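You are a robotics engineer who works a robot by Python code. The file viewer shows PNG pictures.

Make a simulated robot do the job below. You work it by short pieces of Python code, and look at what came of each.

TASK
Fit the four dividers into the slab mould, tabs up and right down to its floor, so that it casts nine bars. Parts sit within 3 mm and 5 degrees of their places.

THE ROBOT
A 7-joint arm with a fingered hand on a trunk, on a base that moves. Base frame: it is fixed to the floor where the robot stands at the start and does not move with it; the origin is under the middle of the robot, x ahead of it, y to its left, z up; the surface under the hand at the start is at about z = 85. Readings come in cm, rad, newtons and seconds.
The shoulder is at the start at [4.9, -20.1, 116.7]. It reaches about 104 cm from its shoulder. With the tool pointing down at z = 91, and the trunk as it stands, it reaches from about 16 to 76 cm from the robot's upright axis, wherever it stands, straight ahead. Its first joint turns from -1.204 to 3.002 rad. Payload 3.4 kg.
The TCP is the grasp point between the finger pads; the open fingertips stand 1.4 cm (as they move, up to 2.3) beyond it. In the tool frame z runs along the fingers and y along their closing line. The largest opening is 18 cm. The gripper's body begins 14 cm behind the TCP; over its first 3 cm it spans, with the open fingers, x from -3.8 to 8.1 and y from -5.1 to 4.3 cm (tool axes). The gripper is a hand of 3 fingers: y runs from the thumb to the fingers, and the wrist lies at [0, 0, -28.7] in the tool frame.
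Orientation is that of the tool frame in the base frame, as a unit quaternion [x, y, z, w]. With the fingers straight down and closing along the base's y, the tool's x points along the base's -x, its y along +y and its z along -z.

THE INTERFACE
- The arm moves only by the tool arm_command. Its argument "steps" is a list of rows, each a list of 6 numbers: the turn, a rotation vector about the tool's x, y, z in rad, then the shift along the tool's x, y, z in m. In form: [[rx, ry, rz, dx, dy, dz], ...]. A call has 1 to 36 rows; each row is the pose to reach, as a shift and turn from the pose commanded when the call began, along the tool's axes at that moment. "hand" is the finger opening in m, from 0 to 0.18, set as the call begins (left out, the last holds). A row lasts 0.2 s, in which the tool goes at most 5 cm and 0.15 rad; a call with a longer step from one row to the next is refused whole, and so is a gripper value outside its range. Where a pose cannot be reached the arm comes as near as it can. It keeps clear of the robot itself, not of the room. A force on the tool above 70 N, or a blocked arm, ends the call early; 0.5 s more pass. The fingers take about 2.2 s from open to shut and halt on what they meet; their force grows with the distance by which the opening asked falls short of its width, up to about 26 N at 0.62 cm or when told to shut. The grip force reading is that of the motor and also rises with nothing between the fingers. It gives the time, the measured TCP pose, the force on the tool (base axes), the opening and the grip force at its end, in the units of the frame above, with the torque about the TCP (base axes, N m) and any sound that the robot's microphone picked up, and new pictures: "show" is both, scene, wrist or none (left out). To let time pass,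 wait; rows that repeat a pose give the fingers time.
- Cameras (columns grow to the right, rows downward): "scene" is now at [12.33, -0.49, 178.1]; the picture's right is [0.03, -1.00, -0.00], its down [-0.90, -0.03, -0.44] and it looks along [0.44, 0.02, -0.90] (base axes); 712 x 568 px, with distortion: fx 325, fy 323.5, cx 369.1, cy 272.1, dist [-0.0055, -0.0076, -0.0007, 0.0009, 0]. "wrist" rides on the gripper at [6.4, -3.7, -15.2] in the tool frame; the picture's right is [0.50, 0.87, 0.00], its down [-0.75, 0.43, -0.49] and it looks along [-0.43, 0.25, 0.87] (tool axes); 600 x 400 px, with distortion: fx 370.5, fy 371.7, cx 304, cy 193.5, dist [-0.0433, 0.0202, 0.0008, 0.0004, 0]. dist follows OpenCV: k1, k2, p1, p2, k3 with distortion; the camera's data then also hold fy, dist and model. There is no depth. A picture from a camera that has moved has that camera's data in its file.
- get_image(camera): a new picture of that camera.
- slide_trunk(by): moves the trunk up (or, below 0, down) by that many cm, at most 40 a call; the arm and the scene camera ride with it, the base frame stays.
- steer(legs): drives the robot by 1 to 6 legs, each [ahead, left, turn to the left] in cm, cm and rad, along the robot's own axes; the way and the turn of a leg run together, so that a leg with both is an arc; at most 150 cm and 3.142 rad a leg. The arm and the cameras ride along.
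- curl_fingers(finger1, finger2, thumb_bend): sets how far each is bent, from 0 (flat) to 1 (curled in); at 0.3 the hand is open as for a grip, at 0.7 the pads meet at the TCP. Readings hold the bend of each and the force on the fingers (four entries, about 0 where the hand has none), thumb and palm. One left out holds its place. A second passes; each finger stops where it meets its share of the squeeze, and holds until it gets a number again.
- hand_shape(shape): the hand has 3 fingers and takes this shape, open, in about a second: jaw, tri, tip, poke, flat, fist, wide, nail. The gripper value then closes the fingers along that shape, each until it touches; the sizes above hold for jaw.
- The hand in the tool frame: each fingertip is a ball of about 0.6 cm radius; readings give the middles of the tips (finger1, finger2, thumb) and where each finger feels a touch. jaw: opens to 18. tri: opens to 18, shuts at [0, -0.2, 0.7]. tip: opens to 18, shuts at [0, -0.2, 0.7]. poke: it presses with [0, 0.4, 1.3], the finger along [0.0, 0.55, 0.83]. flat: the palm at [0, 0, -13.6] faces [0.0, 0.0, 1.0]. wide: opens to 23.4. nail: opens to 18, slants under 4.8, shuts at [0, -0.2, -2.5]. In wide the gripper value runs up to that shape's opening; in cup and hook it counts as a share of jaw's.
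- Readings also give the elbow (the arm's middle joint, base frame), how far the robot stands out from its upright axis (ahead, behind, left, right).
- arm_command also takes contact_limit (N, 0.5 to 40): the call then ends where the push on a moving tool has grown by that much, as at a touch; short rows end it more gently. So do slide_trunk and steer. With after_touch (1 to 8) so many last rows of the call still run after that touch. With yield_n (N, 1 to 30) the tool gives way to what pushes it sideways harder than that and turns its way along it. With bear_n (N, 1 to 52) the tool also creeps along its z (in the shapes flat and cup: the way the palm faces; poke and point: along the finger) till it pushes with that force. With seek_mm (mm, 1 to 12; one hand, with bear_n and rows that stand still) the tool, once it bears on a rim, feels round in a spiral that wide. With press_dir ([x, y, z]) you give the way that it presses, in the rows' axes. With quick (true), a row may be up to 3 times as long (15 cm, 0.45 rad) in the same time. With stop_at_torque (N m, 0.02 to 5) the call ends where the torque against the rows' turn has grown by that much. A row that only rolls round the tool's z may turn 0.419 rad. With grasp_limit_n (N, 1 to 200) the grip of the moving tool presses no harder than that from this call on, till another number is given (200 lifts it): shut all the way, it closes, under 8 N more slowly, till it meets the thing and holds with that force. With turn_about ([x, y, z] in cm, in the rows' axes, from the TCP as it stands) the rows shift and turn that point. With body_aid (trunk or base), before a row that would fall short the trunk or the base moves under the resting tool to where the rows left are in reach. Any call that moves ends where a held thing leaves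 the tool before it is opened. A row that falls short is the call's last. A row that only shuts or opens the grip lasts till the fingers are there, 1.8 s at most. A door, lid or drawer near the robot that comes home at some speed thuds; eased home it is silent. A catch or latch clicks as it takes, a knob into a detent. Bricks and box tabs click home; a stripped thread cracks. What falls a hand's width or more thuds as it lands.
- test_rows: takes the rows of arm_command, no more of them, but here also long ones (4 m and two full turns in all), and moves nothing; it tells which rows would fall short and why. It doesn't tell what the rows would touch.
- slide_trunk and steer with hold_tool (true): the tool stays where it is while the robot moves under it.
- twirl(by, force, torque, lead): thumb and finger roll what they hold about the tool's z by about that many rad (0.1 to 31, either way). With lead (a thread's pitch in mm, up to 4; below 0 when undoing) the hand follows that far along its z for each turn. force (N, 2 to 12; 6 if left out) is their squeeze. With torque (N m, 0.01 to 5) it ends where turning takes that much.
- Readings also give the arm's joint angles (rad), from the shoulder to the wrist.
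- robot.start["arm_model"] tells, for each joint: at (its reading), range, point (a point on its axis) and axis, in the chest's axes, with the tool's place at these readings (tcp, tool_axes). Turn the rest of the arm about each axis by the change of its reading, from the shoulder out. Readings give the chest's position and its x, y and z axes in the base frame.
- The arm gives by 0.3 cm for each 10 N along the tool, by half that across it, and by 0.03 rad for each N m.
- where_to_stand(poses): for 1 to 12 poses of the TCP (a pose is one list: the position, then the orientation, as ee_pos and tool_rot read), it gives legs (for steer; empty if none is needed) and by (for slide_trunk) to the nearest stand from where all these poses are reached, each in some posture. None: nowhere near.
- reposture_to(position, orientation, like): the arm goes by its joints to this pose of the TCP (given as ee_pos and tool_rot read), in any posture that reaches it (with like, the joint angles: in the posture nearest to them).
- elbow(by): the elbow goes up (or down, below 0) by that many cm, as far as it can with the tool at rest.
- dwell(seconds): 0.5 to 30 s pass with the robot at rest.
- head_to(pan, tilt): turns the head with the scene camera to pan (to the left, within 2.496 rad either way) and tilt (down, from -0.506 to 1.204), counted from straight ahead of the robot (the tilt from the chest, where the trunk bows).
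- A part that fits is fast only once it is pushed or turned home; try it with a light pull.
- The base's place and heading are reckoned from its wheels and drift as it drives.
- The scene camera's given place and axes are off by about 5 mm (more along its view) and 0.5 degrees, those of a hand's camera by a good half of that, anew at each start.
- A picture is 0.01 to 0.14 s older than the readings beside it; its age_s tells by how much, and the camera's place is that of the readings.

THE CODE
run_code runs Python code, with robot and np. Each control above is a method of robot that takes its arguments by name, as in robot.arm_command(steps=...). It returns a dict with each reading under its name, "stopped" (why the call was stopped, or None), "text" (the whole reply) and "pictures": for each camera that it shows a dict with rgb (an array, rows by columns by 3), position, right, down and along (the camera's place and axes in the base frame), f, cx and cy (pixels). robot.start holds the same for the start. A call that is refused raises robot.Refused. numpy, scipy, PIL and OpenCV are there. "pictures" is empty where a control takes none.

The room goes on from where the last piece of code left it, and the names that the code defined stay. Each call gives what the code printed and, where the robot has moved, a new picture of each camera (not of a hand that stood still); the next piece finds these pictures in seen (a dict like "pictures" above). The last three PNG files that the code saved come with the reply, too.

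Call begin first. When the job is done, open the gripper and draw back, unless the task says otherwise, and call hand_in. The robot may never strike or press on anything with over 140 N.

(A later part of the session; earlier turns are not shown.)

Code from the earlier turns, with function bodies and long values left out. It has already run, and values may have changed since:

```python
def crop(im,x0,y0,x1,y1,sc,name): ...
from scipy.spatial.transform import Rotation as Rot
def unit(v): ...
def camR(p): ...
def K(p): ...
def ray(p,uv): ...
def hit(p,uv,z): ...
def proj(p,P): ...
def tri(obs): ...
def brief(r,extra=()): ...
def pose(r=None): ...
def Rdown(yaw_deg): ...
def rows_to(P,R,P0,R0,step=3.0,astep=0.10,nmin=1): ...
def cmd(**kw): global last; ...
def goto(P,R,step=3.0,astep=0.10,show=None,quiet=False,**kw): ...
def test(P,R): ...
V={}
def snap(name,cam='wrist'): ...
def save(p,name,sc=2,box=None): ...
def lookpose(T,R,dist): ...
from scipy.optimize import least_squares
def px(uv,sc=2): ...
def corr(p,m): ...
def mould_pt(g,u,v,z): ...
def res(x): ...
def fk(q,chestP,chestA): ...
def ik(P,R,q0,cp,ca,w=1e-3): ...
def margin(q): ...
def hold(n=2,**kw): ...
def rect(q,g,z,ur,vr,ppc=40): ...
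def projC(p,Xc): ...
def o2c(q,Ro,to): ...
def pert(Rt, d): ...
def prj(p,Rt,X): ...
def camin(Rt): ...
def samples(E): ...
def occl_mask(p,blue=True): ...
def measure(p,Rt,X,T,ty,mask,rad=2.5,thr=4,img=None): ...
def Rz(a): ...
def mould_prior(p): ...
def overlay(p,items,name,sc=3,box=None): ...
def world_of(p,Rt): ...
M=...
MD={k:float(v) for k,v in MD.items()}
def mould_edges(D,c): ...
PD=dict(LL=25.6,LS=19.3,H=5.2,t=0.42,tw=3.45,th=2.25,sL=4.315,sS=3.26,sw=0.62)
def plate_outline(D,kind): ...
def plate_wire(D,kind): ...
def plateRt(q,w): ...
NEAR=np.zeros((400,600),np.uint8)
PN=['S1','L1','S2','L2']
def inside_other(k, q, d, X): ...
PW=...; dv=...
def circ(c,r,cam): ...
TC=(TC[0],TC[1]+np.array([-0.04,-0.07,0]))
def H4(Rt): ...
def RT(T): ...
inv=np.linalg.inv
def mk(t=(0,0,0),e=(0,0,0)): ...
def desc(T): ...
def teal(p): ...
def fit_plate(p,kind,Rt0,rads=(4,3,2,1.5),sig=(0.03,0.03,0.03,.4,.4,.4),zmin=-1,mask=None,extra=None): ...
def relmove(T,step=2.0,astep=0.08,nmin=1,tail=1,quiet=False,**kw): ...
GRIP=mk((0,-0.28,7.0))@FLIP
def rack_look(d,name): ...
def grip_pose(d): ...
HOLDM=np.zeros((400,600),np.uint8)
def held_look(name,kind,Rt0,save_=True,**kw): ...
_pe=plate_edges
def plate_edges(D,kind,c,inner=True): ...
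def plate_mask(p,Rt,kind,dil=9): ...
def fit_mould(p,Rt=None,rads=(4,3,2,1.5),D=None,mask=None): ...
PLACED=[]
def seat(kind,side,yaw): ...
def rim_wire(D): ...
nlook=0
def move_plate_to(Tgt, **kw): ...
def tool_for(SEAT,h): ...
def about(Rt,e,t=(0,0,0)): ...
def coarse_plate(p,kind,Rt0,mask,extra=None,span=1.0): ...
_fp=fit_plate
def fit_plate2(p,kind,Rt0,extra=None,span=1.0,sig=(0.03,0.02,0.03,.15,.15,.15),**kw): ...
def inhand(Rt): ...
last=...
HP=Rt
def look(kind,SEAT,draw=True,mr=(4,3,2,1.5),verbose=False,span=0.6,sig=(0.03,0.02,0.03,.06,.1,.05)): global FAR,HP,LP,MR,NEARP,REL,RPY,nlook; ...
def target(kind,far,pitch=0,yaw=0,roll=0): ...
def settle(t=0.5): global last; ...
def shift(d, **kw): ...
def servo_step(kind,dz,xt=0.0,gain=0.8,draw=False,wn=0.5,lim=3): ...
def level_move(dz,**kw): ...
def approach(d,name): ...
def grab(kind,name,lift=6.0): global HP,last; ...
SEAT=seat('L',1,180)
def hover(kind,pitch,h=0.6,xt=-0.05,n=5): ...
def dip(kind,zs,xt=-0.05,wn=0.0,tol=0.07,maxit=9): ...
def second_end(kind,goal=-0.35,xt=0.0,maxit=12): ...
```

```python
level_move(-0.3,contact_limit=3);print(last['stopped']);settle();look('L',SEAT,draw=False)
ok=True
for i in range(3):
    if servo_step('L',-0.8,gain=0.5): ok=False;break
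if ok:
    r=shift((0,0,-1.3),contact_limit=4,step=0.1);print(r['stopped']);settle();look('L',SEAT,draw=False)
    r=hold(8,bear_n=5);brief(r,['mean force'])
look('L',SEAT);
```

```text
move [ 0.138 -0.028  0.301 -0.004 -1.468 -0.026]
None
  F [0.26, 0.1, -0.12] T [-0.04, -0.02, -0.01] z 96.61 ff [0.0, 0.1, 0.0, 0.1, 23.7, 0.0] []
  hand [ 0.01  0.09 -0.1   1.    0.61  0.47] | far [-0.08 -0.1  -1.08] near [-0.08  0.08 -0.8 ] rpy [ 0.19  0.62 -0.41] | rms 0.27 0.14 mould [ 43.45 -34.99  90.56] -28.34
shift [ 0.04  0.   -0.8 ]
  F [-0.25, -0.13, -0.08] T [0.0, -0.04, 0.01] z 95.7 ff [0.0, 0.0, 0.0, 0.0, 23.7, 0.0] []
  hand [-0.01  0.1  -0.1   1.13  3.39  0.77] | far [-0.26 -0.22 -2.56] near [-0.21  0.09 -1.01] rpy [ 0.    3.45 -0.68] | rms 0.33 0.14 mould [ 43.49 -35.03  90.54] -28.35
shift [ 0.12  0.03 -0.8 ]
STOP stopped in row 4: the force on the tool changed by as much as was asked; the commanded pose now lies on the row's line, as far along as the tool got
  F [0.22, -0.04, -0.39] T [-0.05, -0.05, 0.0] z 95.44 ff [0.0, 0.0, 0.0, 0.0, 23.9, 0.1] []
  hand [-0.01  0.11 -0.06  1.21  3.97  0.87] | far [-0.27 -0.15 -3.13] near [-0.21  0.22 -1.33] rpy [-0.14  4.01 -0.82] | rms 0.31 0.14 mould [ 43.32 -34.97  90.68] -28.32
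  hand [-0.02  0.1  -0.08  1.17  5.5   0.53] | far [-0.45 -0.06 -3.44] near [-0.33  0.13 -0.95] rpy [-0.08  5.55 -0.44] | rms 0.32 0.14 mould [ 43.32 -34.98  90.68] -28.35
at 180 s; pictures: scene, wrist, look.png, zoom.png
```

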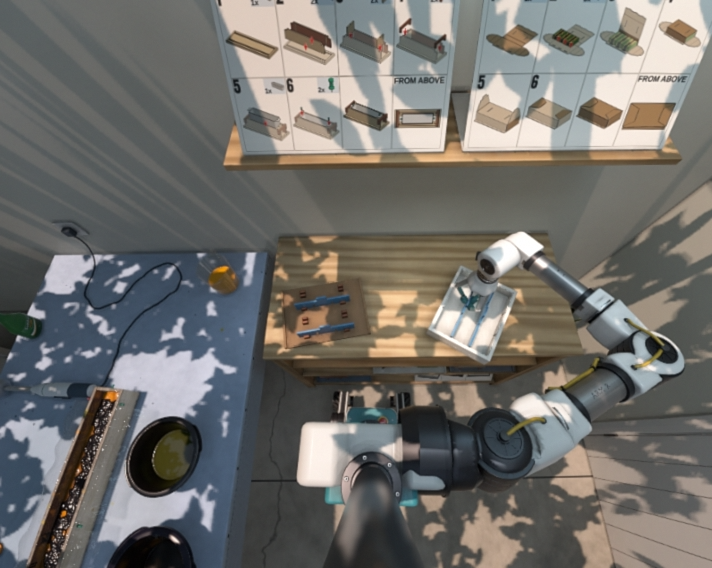

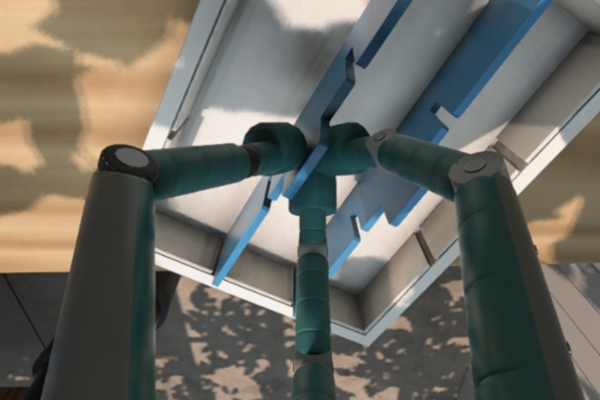

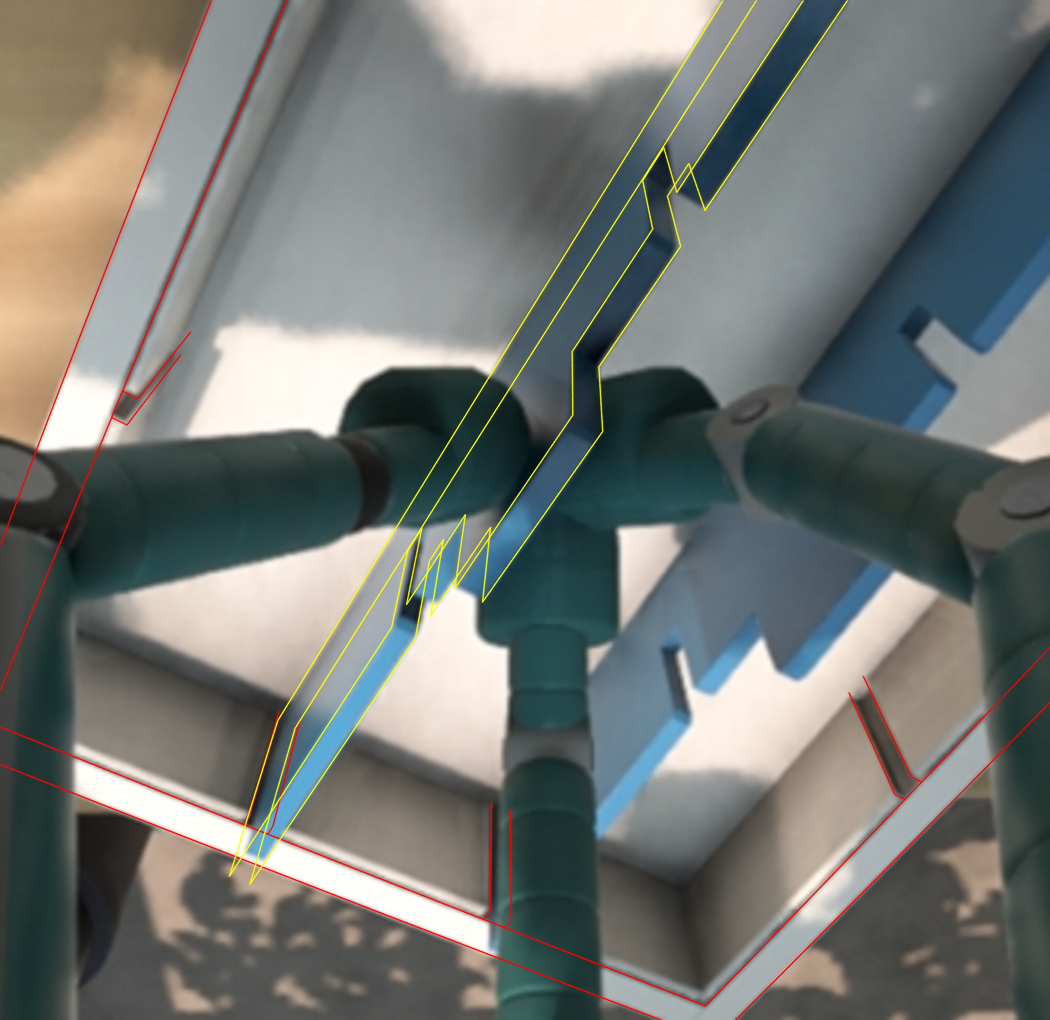

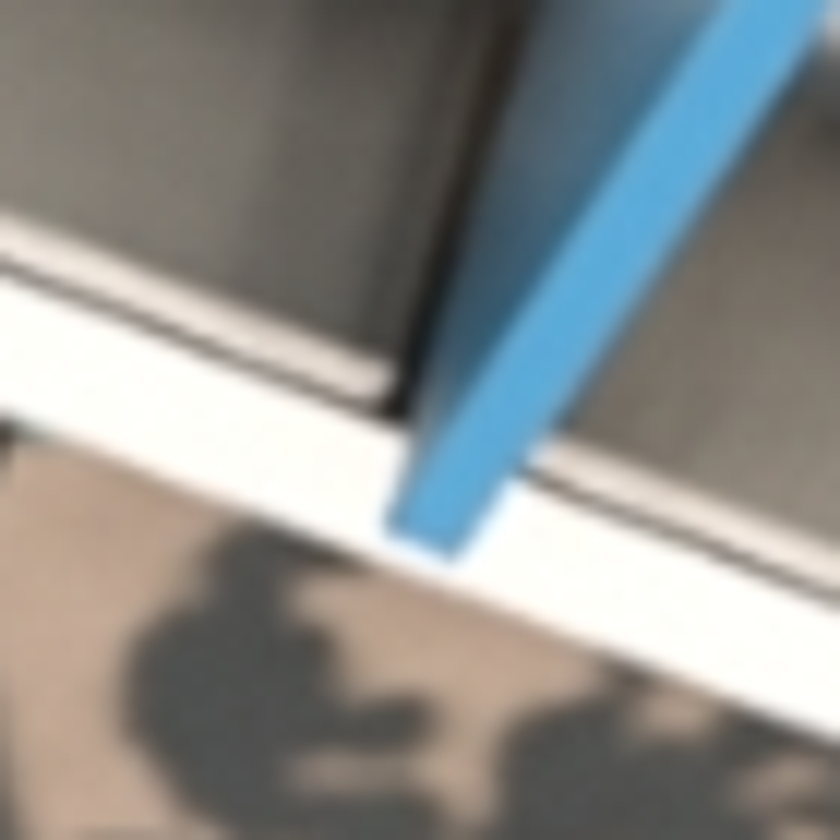

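```python
for i in range(3): look('L',SEAT,span=1.5,sig=(0.05,0.05,0.05,.15,.15,.15),draw=(i==2))
p=snap('S4','scene');save(p,'a.png',9,(420,245,530,370))
for k in range(nlook-9,nlook-3):
    p=V['k%d'%k]
```

```text
hand [-0.04  0.11 -0.04  1.17  7.79 -0.  ] | far [-0.75  0.06 -3.95] near [-0.52  0.02 -0.45] rpy [-0.08  7.81  0.08] | rms 0.28 0.15 mould [ 43.31 -34.97  90.68] -28.32
  hand [-0.04  0.11 -0.04  1.17  7.77  0.01] | far [-0.75  0.06 -3.95] near [-0.51  0.02 -0.45] rpy [-0.06  7.82  0.1 ] | rms 0.27 0.15 mould [ 43.32 -34.98  90.68] -28.34
  hand [-0.04  0.11 -0.03  1.17  7.75  0.01] | far [-0.75  0.06 -3.96] near [-0.51  0.03 -0.47] rpy [-0.07  7.78  0.07] | rms 0.29 0.15 mould [ 43.32 -34.97  90.68] -28.32
at 180 s; pictures: look.png, zoom.png, a.png
```

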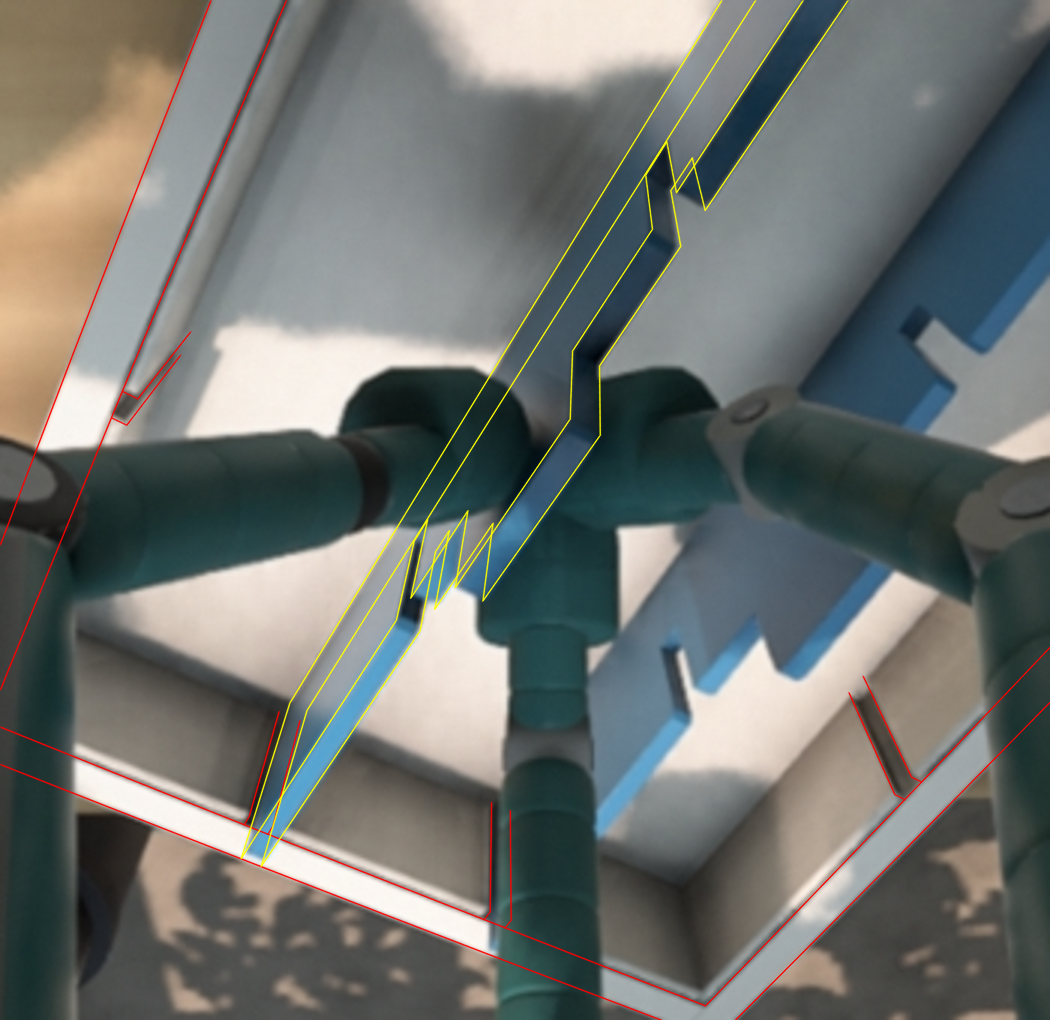

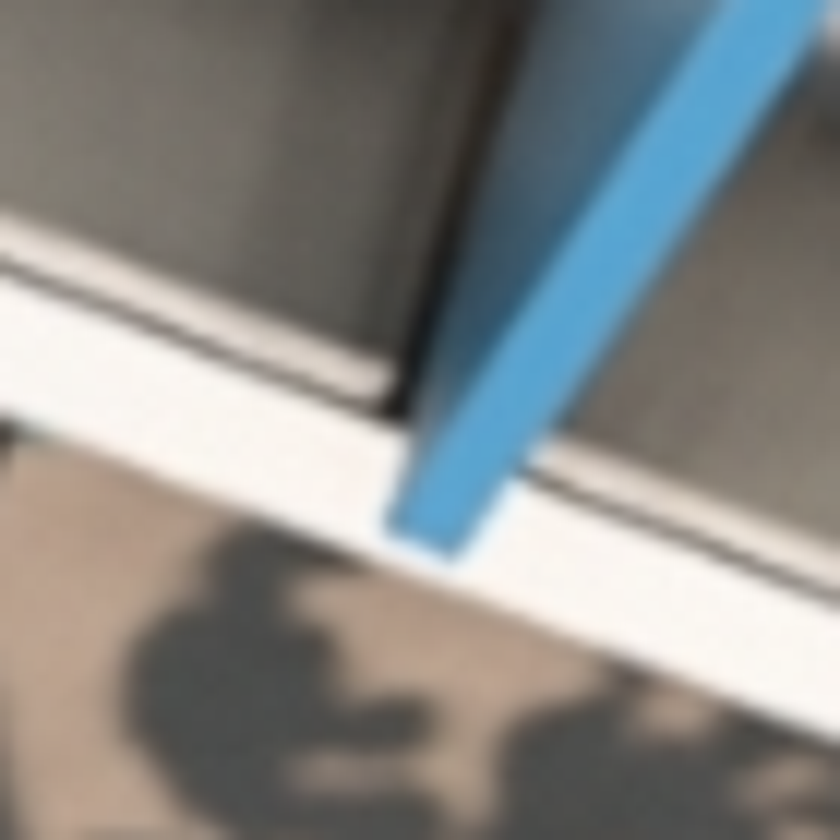

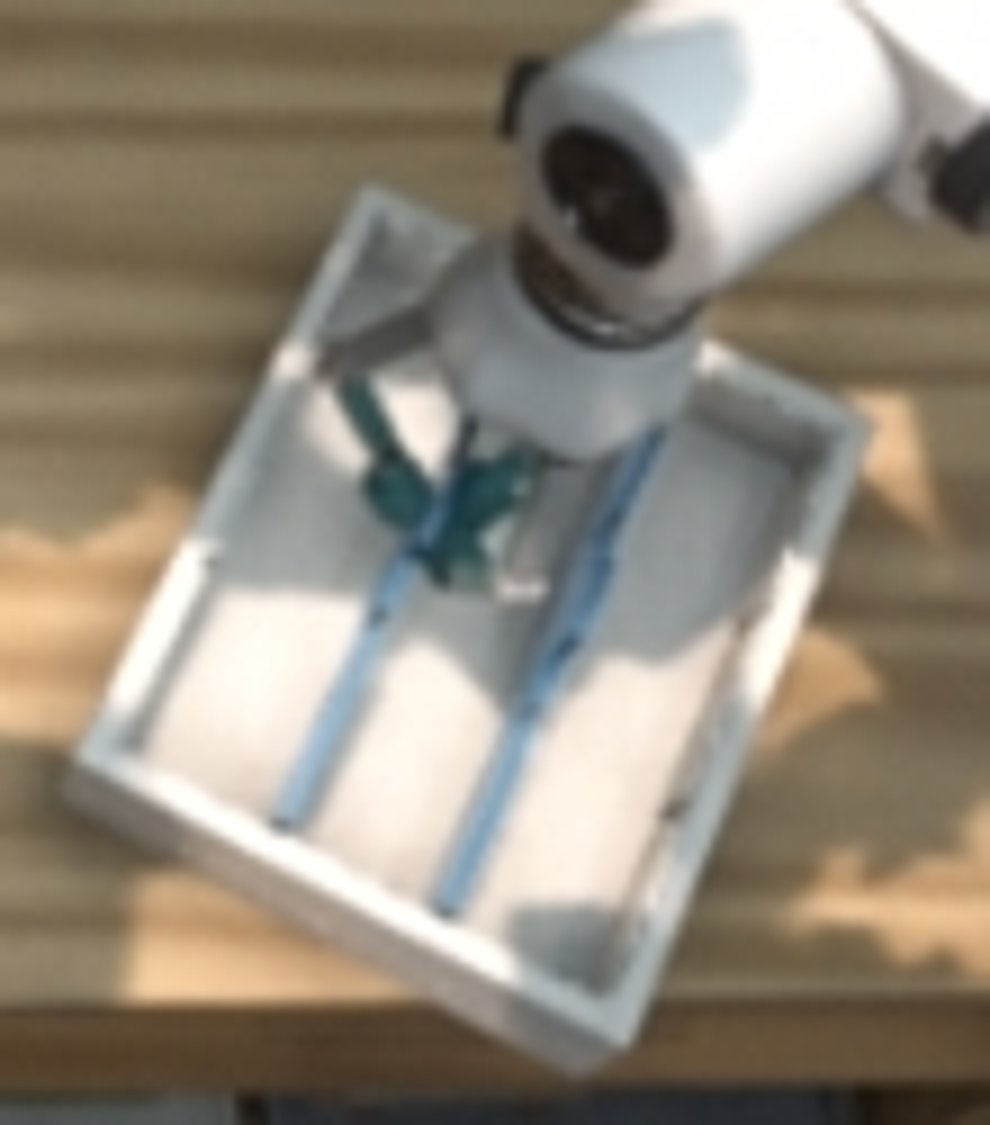

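```python
r=shift((0,0,2.0),contact_limit=4,step=0.3);print(r['stopped']);settle();look('L',SEAT,draw=False,span=1.0)
r=shift((0,0,2.9),contact_limit=4,step=0.4);print(r['stopped']);settle();look('L',SEAT,draw=False,span=1.0)
move_plate_to(target('L',(0,0,0.9),1.0),step=0.5,astep=0.02,quiet=True);settle();look('L',SEAT,span=1.0)
```

```text
None
  F [-0.26, 0.12, -0.6] T [-0.03, 0.02, 0.05] z 97.37 ff [0.0, 0.0, 0.0, 0.1, 23.7, 0.1] []
  hand [-0.04  0.11 -0.02  1.14  3.71 -0.66] | far [-0.2  0.2 -1.1] near [-0.15 -0.14  0.55] rpy [0.08 3.67 0.75] | rms 0.25 0.14 mould [ 43.44 -35.01  90.74] -28.37
None
  F [0.53, 0.52, -0.39] T [0.02, 0.0, 0.0] z 100.23 ff [0.0, 0.0, 0.0, 0.0, 23.7, 0.0] []
  hand [-0.    0.11 -0.01  1.11  1.66 -0.24] | far [0.12 0.18 2.09] near [ 0.13 -0.02  2.91] rpy [0.24 1.82 0.45] | rms 0.17 0.15 mould [ 43.37 -34.81  90.51] -28.52
move [ 0.215 -0.085  1.375  0.236 -0.828  0.426]
  F [0.02, -0.05, -0.5] T [-0.03, -0.02, 0.01] z 98.84 ff [0.0, 0.1, 0.1, 0.1, 23.6, 0.1] []
  hand [-0.    0.11 -0.02  1.13  1.11 -0.14] | far [ 0.09 -0.13  1.1 ] near [0.09 0.02 1.23] rpy [-0.13  0.28 -0.33] | rms 0.16 0.14 mould [ 43.44 -34.98  90.58] -28.35
at 186 s; pictures: scene, wrist, look.png, zoom.png
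```

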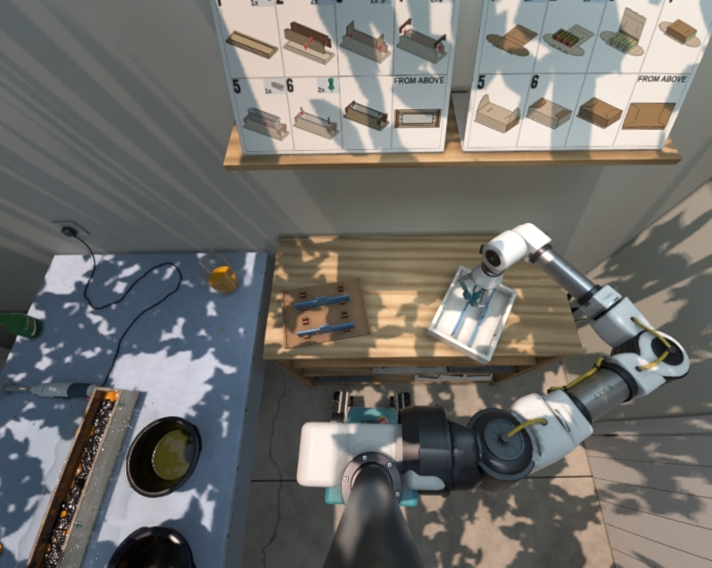

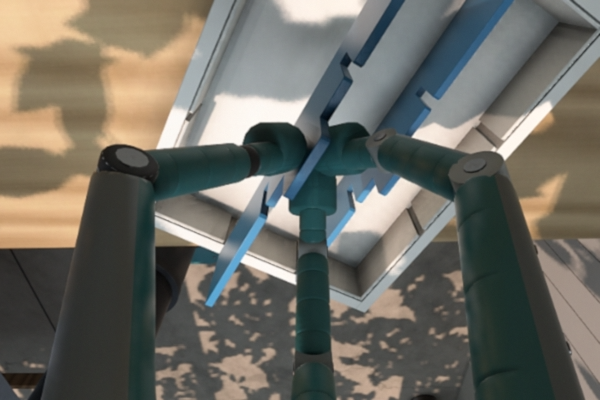

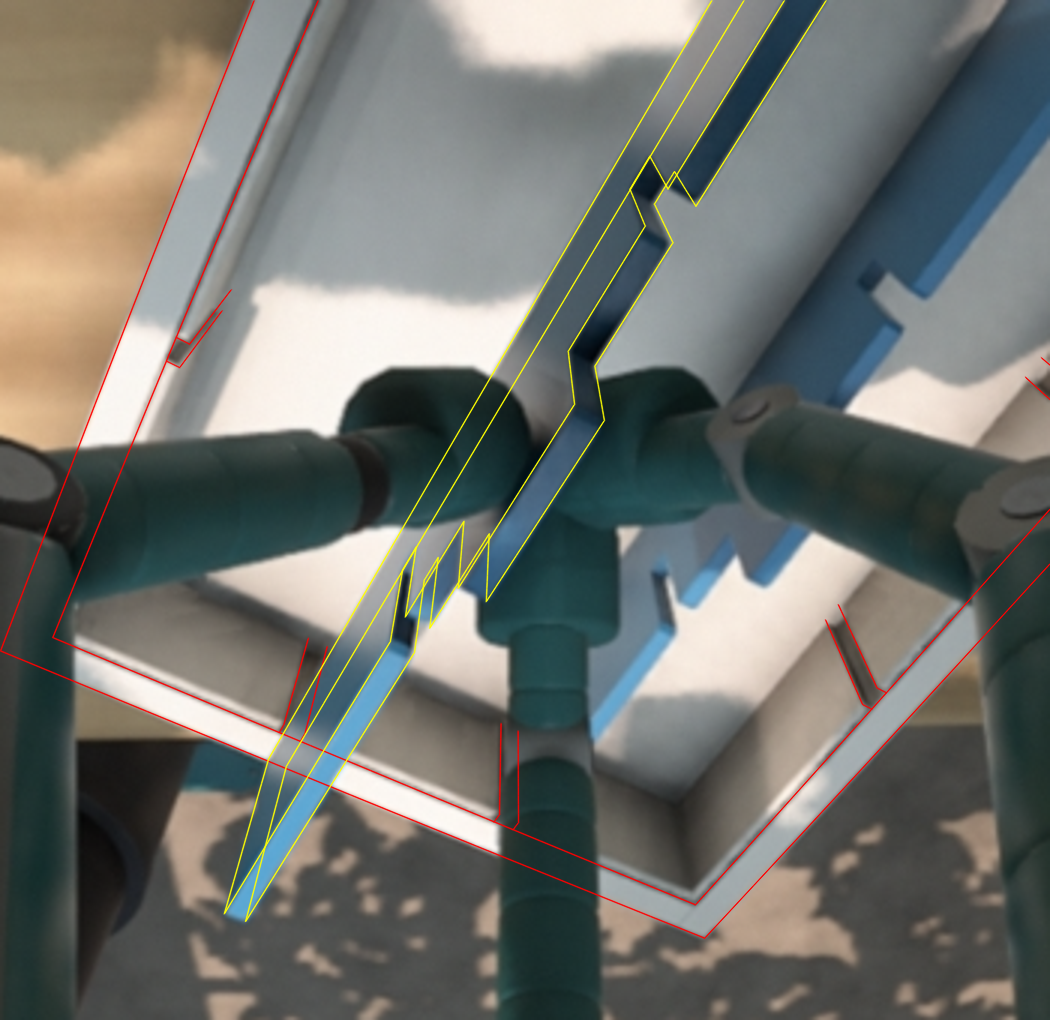

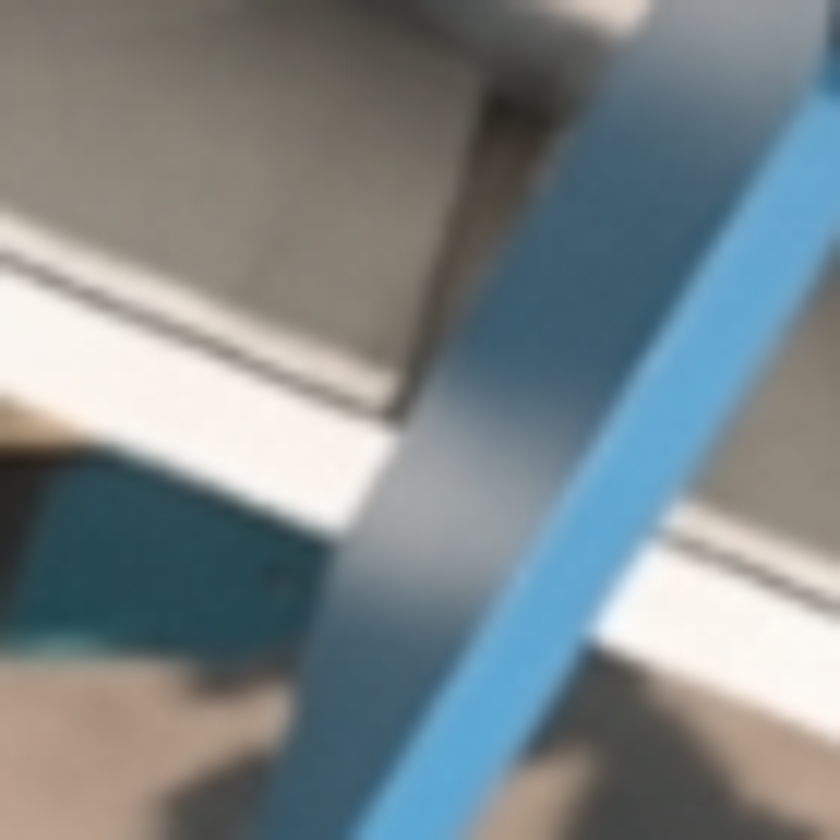

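```python
def plate_edges(D,kind,c,inner=True):
    E=_pe(D,kind,c,inner)
    L=D['L'+kind]/2;H=D['H'];tw=D['tw']/2;th=D['th'];sp=D['s'+kind];sw=D['sw']/2;t=D['t']/2;sy=np.sign(c[1])
    if inner:
        cs=[(L,H),(-L,H),(tw,H+th),(-tw,H+th)]
        if kind=='L': cs+=[(sp+sw,H),(sp-sw,H),(-sp+sw,H),(-sp-sw,H)]
        for x,z in cs: E.append(((x,-.08,z),(x,.08,z),'c',2))
        if abs(c[1])>2.0:
            # slot sides on the near face
            for x in(sp+sw,sp-sw,-sp+sw,-sp-sw):
                z0,z1=(H/2+.5,H-.3) if kind=='L' else (.3,H/2-.5)
                E.append(((x,sy*t,z0),(x,sy*t,z1),'k',3))
    return E
V['g1']['fmask']=NEAR|teal(V['g1'])
RV=['r0','r1','r2','h0.03','g1','g2','g5'];pk=['LL','LS','H','t','tw','th','sL','sS','sw']
for k in RV: dv.setdefault(k,np.zeros(6))
PD0=dict(PD);PD['sw']=0.68
for rad in(2.5,2,1.5,1.5,1.2):
    dat=[]
    for k in RV:
        q=corr(corr(V[k],M),dv[k]);mask=V[k]['fmask']>0
        for d in PN:
            if k=='g5' and d=='L1': continue
            Rt=plateRt(q,PW[d]);c=camin(Rt);X,T,ty=samples(plate_edges(PD,d[0],c))
            Jd=[]
            for kk in pk:
                D2=dict(PD);D2[kk]+=1e-5;Jd.append((samples(plate_edges(D2,d[0],c))[0]-X)/1e-5)
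            Jd=np.array(Jd)
            Xc=X@Rt[0].T+Rt[1];okk=(Xc[:,2]>3)&(np.abs(Xc[:,:2]/Xc[:,2:]).max(1)<1.0)
            uv,n,o,w=measure(q,Rt,X,T,ty,mask,rad);m=(w>0)&~inside_other(k,q,d,X)&~((X[:,2]<.1))&okk
            dat.append((k,d,X[m],Jd[:,m],uv[m]+n[m]*o[m,None],n[m],w[m],ty[m]))
    npk=len(pk)
    def unpack(x):
        y=x[npk:];W_={d:np.r_[y[1+3*i:3+3*i],y[0],y[3+3*i],y[13+i]] for i,d in enumerate(PN)}
        return x[:npk],W_,{k:y[17+6*i:23+6*i] for i,k in enumerate(RV)}
    def f(x,parts=False):
        dd,W_,dv_=unpack(x);Q={k:corr(corr(V[k],M),dv_[k]) for k in RV};r=[]
        for k,d,X,Jd,tgt,n,w,ty in dat:
            r.append(w*((prj(Q[k],plateRt(Q[k],W_[d]),X+np.tensordot(dd,Jd,1))-tgt)*n).sum(1) if len(X) else np.zeros(0))
        if parts: return r
        return np.r_[np.concatenate(r),np.concatenate([dv_[k]/[.002,.002,.002,.07,.07,.07]*.3 for k in RV]),x[npk+13:npk+17]/0.02*.3,(x[npk]-85.3)/.2*.3]
    x0=np.r_[np.zeros(npk),PW['S1'][2],np.concatenate([PW[d][[0,1,3]] for d in PN]),[PW[d][4] for d in PN],np.concatenate([dv[k] for k in RV])]
    o_=least_squares(f,x0,loss='soft_l1',f_scale=0.3);dd,PW,dv=unpack(o_.x)
    for i,kk in enumerate(pk):PD[kk]=float(PD[kk]+dd[i])
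    print({k:round(v,3) for k,v in PD.items()},np.median(np.abs(o_.fun))*1.48,len(o_.fun))
for d in PN:print(d,PW[d])
print(dv)
r=f(o_.x,True)
for (k,d,X,Jd,tgt,n,w,ty),rr in zip(dat,r):
    if (k,d) in(('g2','L1'),('g5','L2'),('g1','L1')):
        m=(ty=='c');print(k,np.round(np.c_[X[m,0],rr[m]/w[m]],2).tolist())
k='g2';q=corr(corr(V[k],M),dv[k]);overlay(V[k],[(plateRt(q,PW['L1']),plate_wire(PD,'L'),(255,255,0))],'o.png',6,(190,30,390,230))
```

```text
{'LL': 25.713, 'LS': 19.405, 'H': 5.204, 't': 0.494, 'tw': 3.477, 'th': 2.2, 'sL': 4.309, 'sS': 3.273, 'sw': 0.671} 0.21472375540403543 2299
{'LL': 25.742, 'LS': 19.427, 'H': 5.131, 't': 0.494, 'tw': 3.487, 'th': 2.205, 'sL': 4.3, 'sS': 3.271, 'sw': 0.651} 0.19648281644313306 2340
{'LL': 25.74, 'LS': 19.421, 'H': 5.131, 't': 0.493, 'tw': 3.492, 'th': 2.201, 'sL': 4.289, 'sS': 3.257, 'sw': 0.643} 0.17745558534721664 2348
{'LL': 25.739, 'LS': 19.417, 'H': 5.129, 't': 0.493, 'tw': 3.491, 'th': 2.201, 'sL': 4.287, 'sS': 3.257, 'sw': 0.64} 0.1720060969852433 2339
{'LL': 25.737, 'LS': 19.42, 'H': 5.133, 't': 0.493, 'tw': 3.493, 'th': 2.199, 'sL': 4.286, 'sS': 3.251, 'sw': 0.643} 0.1705921843723528 2326
S1 [36.076 15.713 85.297  1.774 -0.003]
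L1 [41.179 16.75  85.297  1.774 -0.003]
S2 [46.27  17.816 85.297  1.774 -0.001]
L2 [51.376 18.856 85.297  1.775 -0.002]
{'r0': array([ 0.   , -0.001, -0.002, -0.009,  0.013, -0.035]), 'r1': array([ 0.002,  0.   , -0.   ,  0.102,  0.021,  0.037]), 'r2': array([ 0.001, -0.   , -0.   ,  0.022,  0.008, -0.048]), 'h0.03': array([ 0.001,  0.001,  0.001, -0.04 ,  0.032,  0.029]), 'g1': array([ 0.001, -0.   , -0.   , -0.051, -0.05 , -0.086]), 'g2': array([ 0.001, -0.   ,  0.   ,  0.008, -0.055,  0.031]), 'g5': array([ 0.001,  0.001,  0.001,  0.029, -0.004,  0.029])}
g1 [[12.87, -0.41], [12.87, -0.41], [1.75, 0.2], [1.75, 0.2], [4.61, 0.41], [4.61, 0.41], [3.97, 0.27], [3.97, 0.27], [-3.97, 0.03], [-3.97, 0.03], [-4.61, -0.02], [-4.61, 0.08]]
g2 [[12.87, -0.48], [12.87, -0.58], [-1.75, 0.57], [-1.75, 0.47], [4.61, 0.43], [4.61, 0.43], [3.97, 0.38], [3.97, 0.28], [-3.97, -0.06], [-3.97, 0.04], [-4.61, -0.03], [-4.61, -0.13]]
g5 [[12.87, -0.62], [12.87, -0.72], [-1.75, 0.47], [-1.75, 0.47], [4.61, 0.51], [4.61, 0.61], [3.97, 0.17], [3.97, 0.27], [-3.97, 0.13], [-3.97, 0.13], [-4.61, -0.04], [-4.61, 0.06]]
at 186 s; pictures: o.png
```

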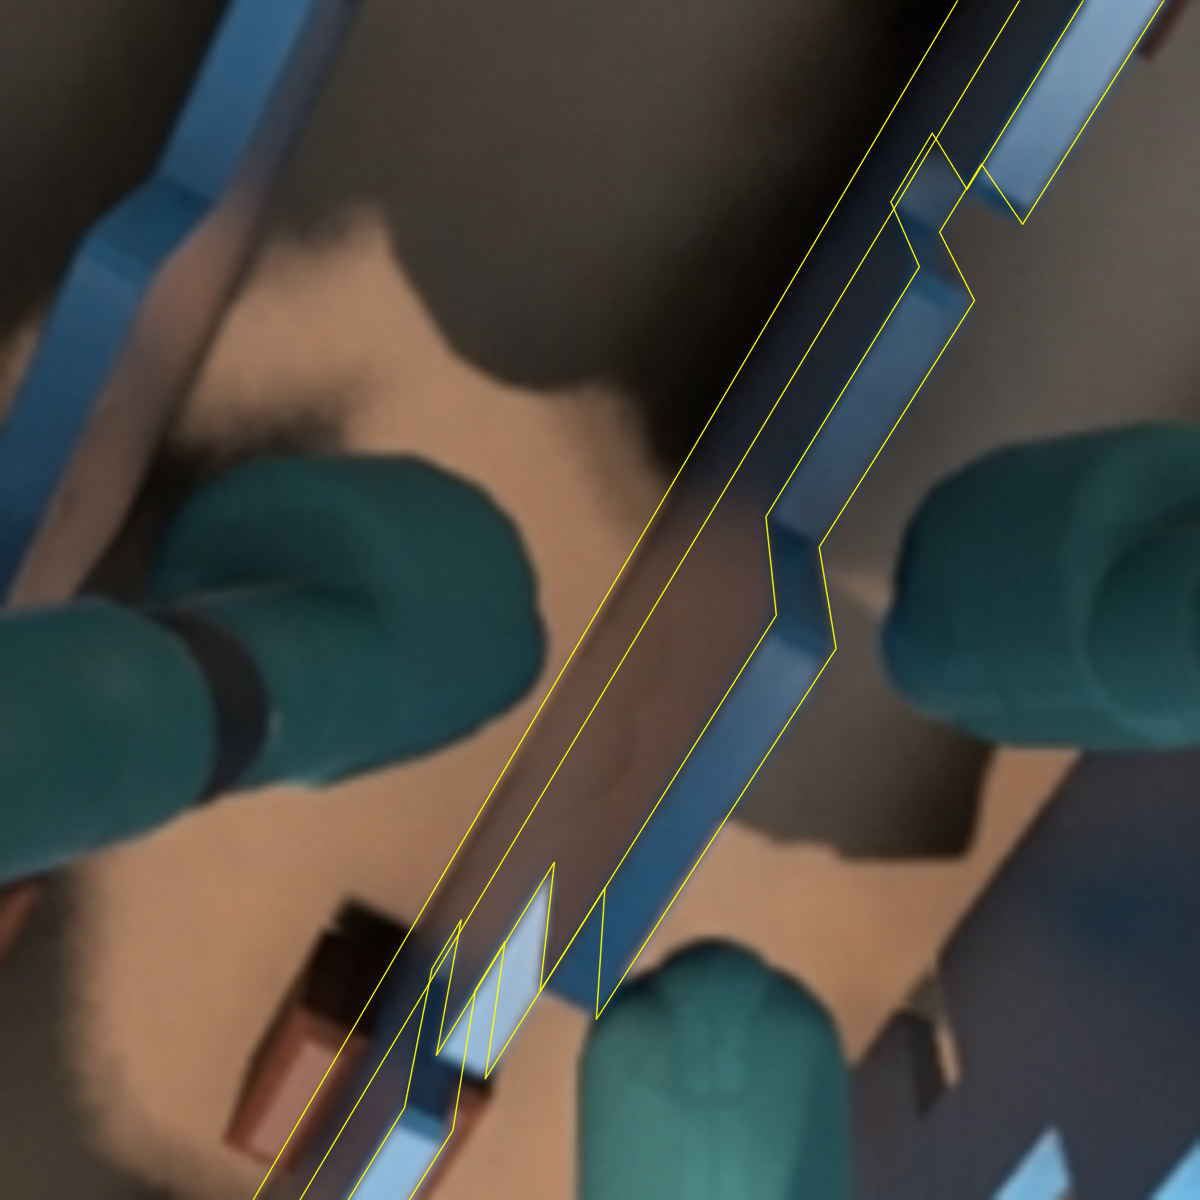

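```python
FO={}
for (k,d,X,Jd,tgt,n,w,ty) in dat:
    if (k,d) in(('g2','L1'),('g5','L2'),('g1','L1')):
        q=corr(corr(V[k],M),dv[k]);Rt=plateRt(q,PW[d])
        for i in np.where(ty=='c')[0]:
            r0=((prj(q,Rt,X[i])-tgt[i])*n[i]).sum();g=((prj(q,Rt,X[i]+[.01,0,0])-tgt[i])*n[i]).sum()-r0
            FO.setdefault(round(X[i,0],1),[]).append(-r0/g*.01)
FO={k:float(np.mean(v)) for k,v in FO.items()};print(FO)
_pe2=plate_edges
def plate_edges(D,kind,c,inner=True):
    E=[]
    for e in _pe2(D,kind,c,inner):
        if e[2]=='c':
            dx=FO.get(round(e[0][0],1),0);e=((e[0][0]+dx,)+e[0][1:],(e[1][0]+dx,)+e[1][1:],'c',4)
        E.append(e)
    return E
def relook(name,kind,SEAT,init,placed=()):
    p=V[name];hp=RT(H4(TC)@mk((0,0,.5))@H4((Rot.from_rotvec(np.radians(init[3:])).as_matrix(),np.array(init[:3])))@mk((0,0,-.5))@GRIP)
    pm=plate_mask(p,hp,kind,15)|HOLDM
    for k2,T2 in placed: pm|=plate_mask(p,RT(H4(mould_prior(p))@T2),k2,13)
    mr,_=fit_mould(p,mask=pm>0);toM=inv(H4(mr))@H4(hp)
    ex=lambda X:~(((X@toM[:3,:3].T+toM[:3,3])[:,2]<0.15)&(np.abs(X[:,0])>PD['L'+kind]/2-.6))
    for i in range(2): hp,i1=_fp(p,kind,hp,rads=(2.5,2,1.5),sig=(.03,.03,.03,.2,.2,.2),extra=ex)
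    rel=inv(SEAT)@inv(H4(mr))@H4(hp);L=PD['L'+kind]/2
    print(name,np.round(inhand(hp),2),'far',np.round((rel@[L,0,0,1])[:3]-[L,0,MD['H']],2),'near',np.round((rel@[-L,0,0,1])[:3]+[L,0,-MD['H']],2),np.round(Rot.from_matrix(rel[:3,:3]).as_euler('xyz',degrees=True),2),i1['rms'])
    return hp
zs={k:round(V[k]['ee'][0][2],2) for k in V if k[0]=='k'};print(zs)
```

```text
{np.float64(12.9): 0.05276260505443581, np.float64(1.7): -0.010051663083321751, np.float64(4.6): -0.027791936624404896, np.float64(4.0): -0.01746110421033241, np.float64(-4.0): -0.00010293737937329095, np.float64(-4.6): -0.0002890162459090016, np.float64(-1.7): -0.021762109194611138}
{'k1': np.float64(100.53), 'k2': np.float64(100.53), 'k3': np.float64(98.36), 'k4': np.float64(97.9), 'k5': np.float64(98.2), 'k6': np.float64(98.17), 'k7': np.float64(98.15), 'k8': np.float64(98.17), 'k9': np.float64(98.21), 'k10': np.float64(98.01), 'k11': np.float64(98.14), 'k12': np.float64(97.68), 'k13': np.float64(97.69), 'k14': np.float64(97.54), 'k15': np.float64(97.42), 'k16': np.float64(97.29), 'k17': np.float64(97.24), 'k18': np.float64(97.1), 'k19': np.float64(96.88), 'k20': np.float64(96.78), 'k21': np.float64(96.37), 'k22': np.float64(95.65), 'k23': np.float64(94.83), 'k24': np.float64(93.94), 'k25': np.float64(93.31), 'k26': np.float64(93.26), 'k27': np.float64(100.58), 'k28': np.float64(98.52), 'k29': np.float64(98.55), 'k30': np.float64(98.58), 'k31': np.float64(98.56), 'k32': np.float64(98.51), 'k33': np.float64(98.48), 'k34': np.float64(98.51), 'k35': np.float64(98.19), 'k36': np.float64(98.24), 'k37': np.float64(98.21), 'k38': np.float64(97.97), 'k39': np.float64(97.81), 'k40': np.float64(97.58), 'k41': np.float64(97.52), 'k42': np.float64(97.38), 'k43': np.float64(97.52), 'k44': np.float64(97.46), 'k45':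 np.float64(97.22), 'k46': np.float64(97.03), 'k47': np.float64(96.9), 'k48': np.float64(96.9), 'k49': np.float64(96.61), 'k50': np.float64(95.7), 'k51': np.float64(95.44), 'k52': np.float64(95.44), 'k53': np.float64(95.44), 'k54': np.float64(95.44), 'k55': np.float64(95.44), 'k56': np.float64(97.37), 'k57': np.float64(100.23), 'k58': np.float64(98.84)}
at 186 s; pictures: none, as the robot has not moved
```

```python
S1_=seat('L',-1,180);S2_=seat('L',1,180)
for k in('k18','k20','k21','k24','k25','k26'): relook(k,'L',S1_,[.07,.06,-.26,1.6,-.5,-.7])
print()
for k,pit,yw in(('k40',-.1,-.1),('k45',-.1,0),('k47',-.1,-.1),('k49',1.2,0.3),('k50',5,0.3),('k55',8.3,0),('k56',4,-.6),('k58',1.1,-.1)): hp=relook(k,'L',S2_,[0,.1,-.04,1.1,pit,yw],PLACED)
hp=relook('k55','L',S2_,[-.04,.1,-.04,1.1,8,0],PLACED)
overlay(V['k55'],[(hp,plate_wire(PD,'L'),(255,255,0))],'o.png',4,(190,0,430,300))
hp=relook('k49','L',S2_,[0,.1,-.04,1.1,1.2,0.3],PLACED)
overlay(V['k49'],[(hp,plate_wire(PD,'L'),(255,255,0))],'o2.png',4,(190,0,430,320))
```

```text
k18 [ 0.1   0.04 -0.37  1.67 -0.02 -0.86] far [-0.1   0.07 -0.53] near [-0.09 -0.02  0.19] [-0.27  1.59  0.21] 0.2
k20 [ 0.1   0.04 -0.37  1.65 -0.03 -0.88] far [-0.06 -0.03 -0.89] near [-0.05 -0.14 -0.18] [-0.26  1.58  0.23] 0.16
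k21 [ 0.1   0.04 -0.37  1.63 -0.4  -0.69] far [-0.07 -0.03 -0.84] near [-0.07 -0.04 -0.86] [-0.2  -0.05  0.01] 0.16
k24 [ 0.1   0.04 -0.37  1.61 -0.08 -0.72] far [-0.07 -0.02 -3.31] near [-0.07 -0.06 -3.2 ] [-0.16  0.25  0.09] 0.15
k25 [ 0.1   0.05 -0.37  1.72 -0.4  -0.63] far [-0.04  0.05 -4.11] near [-0.04  0.04 -4.13] [-0.25 -0.05  0.01] 0.15
k26 [ 0.1   0.06 -0.41  1.59 -0.5  -0.69] far [-0.06  0.04 -4.12] near [-0.06  0.02 -4.15] [-0.18 -0.06  0.06] 0.15

k40 [ 0.03  0.08 -0.14  1.11  0.24 -0.19] far [ 0.07  0.06 -0.34] near [ 0.08 -0.07  0.49] [-0.02  1.84  0.31] 0.15
k45 [ 0.03  0.08 -0.14  1.15  0.18 -0.04] far [-0.1   0.07 -0.61] near [-0.09  0.01  0.18] [-0.07  1.76  0.13] 0.17
k47 [ 0.03  0.08 -0.14  1.11  0.25 -0.21] far [-0.09  0.06 -1.04] near [-0.08 -0.06 -0.23] [-0.08  1.78  0.27] 0.16
k49 [ 0.01  0.09 -0.12  1.11  3.07 -0.06] far [-0.37  0.01 -1.6 ] near [-0.33 -0.05 -0.22] [0.09 3.07 0.14] 0.16
k50 [-0.02  0.1  -0.11  1.17  6.97 -0.04] far [-0.72 -0.04 -3.3 ] near [-0.53 -0.11 -0.16] [-0.01  7.02  0.16] 0.16
k55 [-0.03  0.1  -0.11  1.23  8.79 -0.22] far [-0.91  0.09 -4.09] near [-0.6  -0.05 -0.15] [-0.11  8.81  0.32] 0.16
k56 [ 0.02  0.09 -0.13  1.16  1.52 -0.21] far [ 0.    0.07 -0.5 ] near [ 0.01 -0.05  0.16] [0.03 1.48 0.27] 0.16
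k58 [ 0.02  0.09 -0.13  1.17  1.45 -0.21] far [ 0.03 -0.14  1.14] near [ 0.03 -0.02  1.41] [-0.17  0.62 -0.26] 0.17
k55 [-0.03  0.1  -0.11  1.23  8.79 -0.22] far [-0.91  0.09 -4.09] near [-0.6  -0.05 -0.15] [-0.11  8.81  0.32] 0.16
k49 [ 0.01  0.09 -0.12  1.11  3.07 -0.06] far [-0.37  0.01 -1.6 ] near [-0.33 -0.05 -0.22] [0.09 3.07 0.14] 0.16
at 186 s; pictures: o.png, o2.png
```

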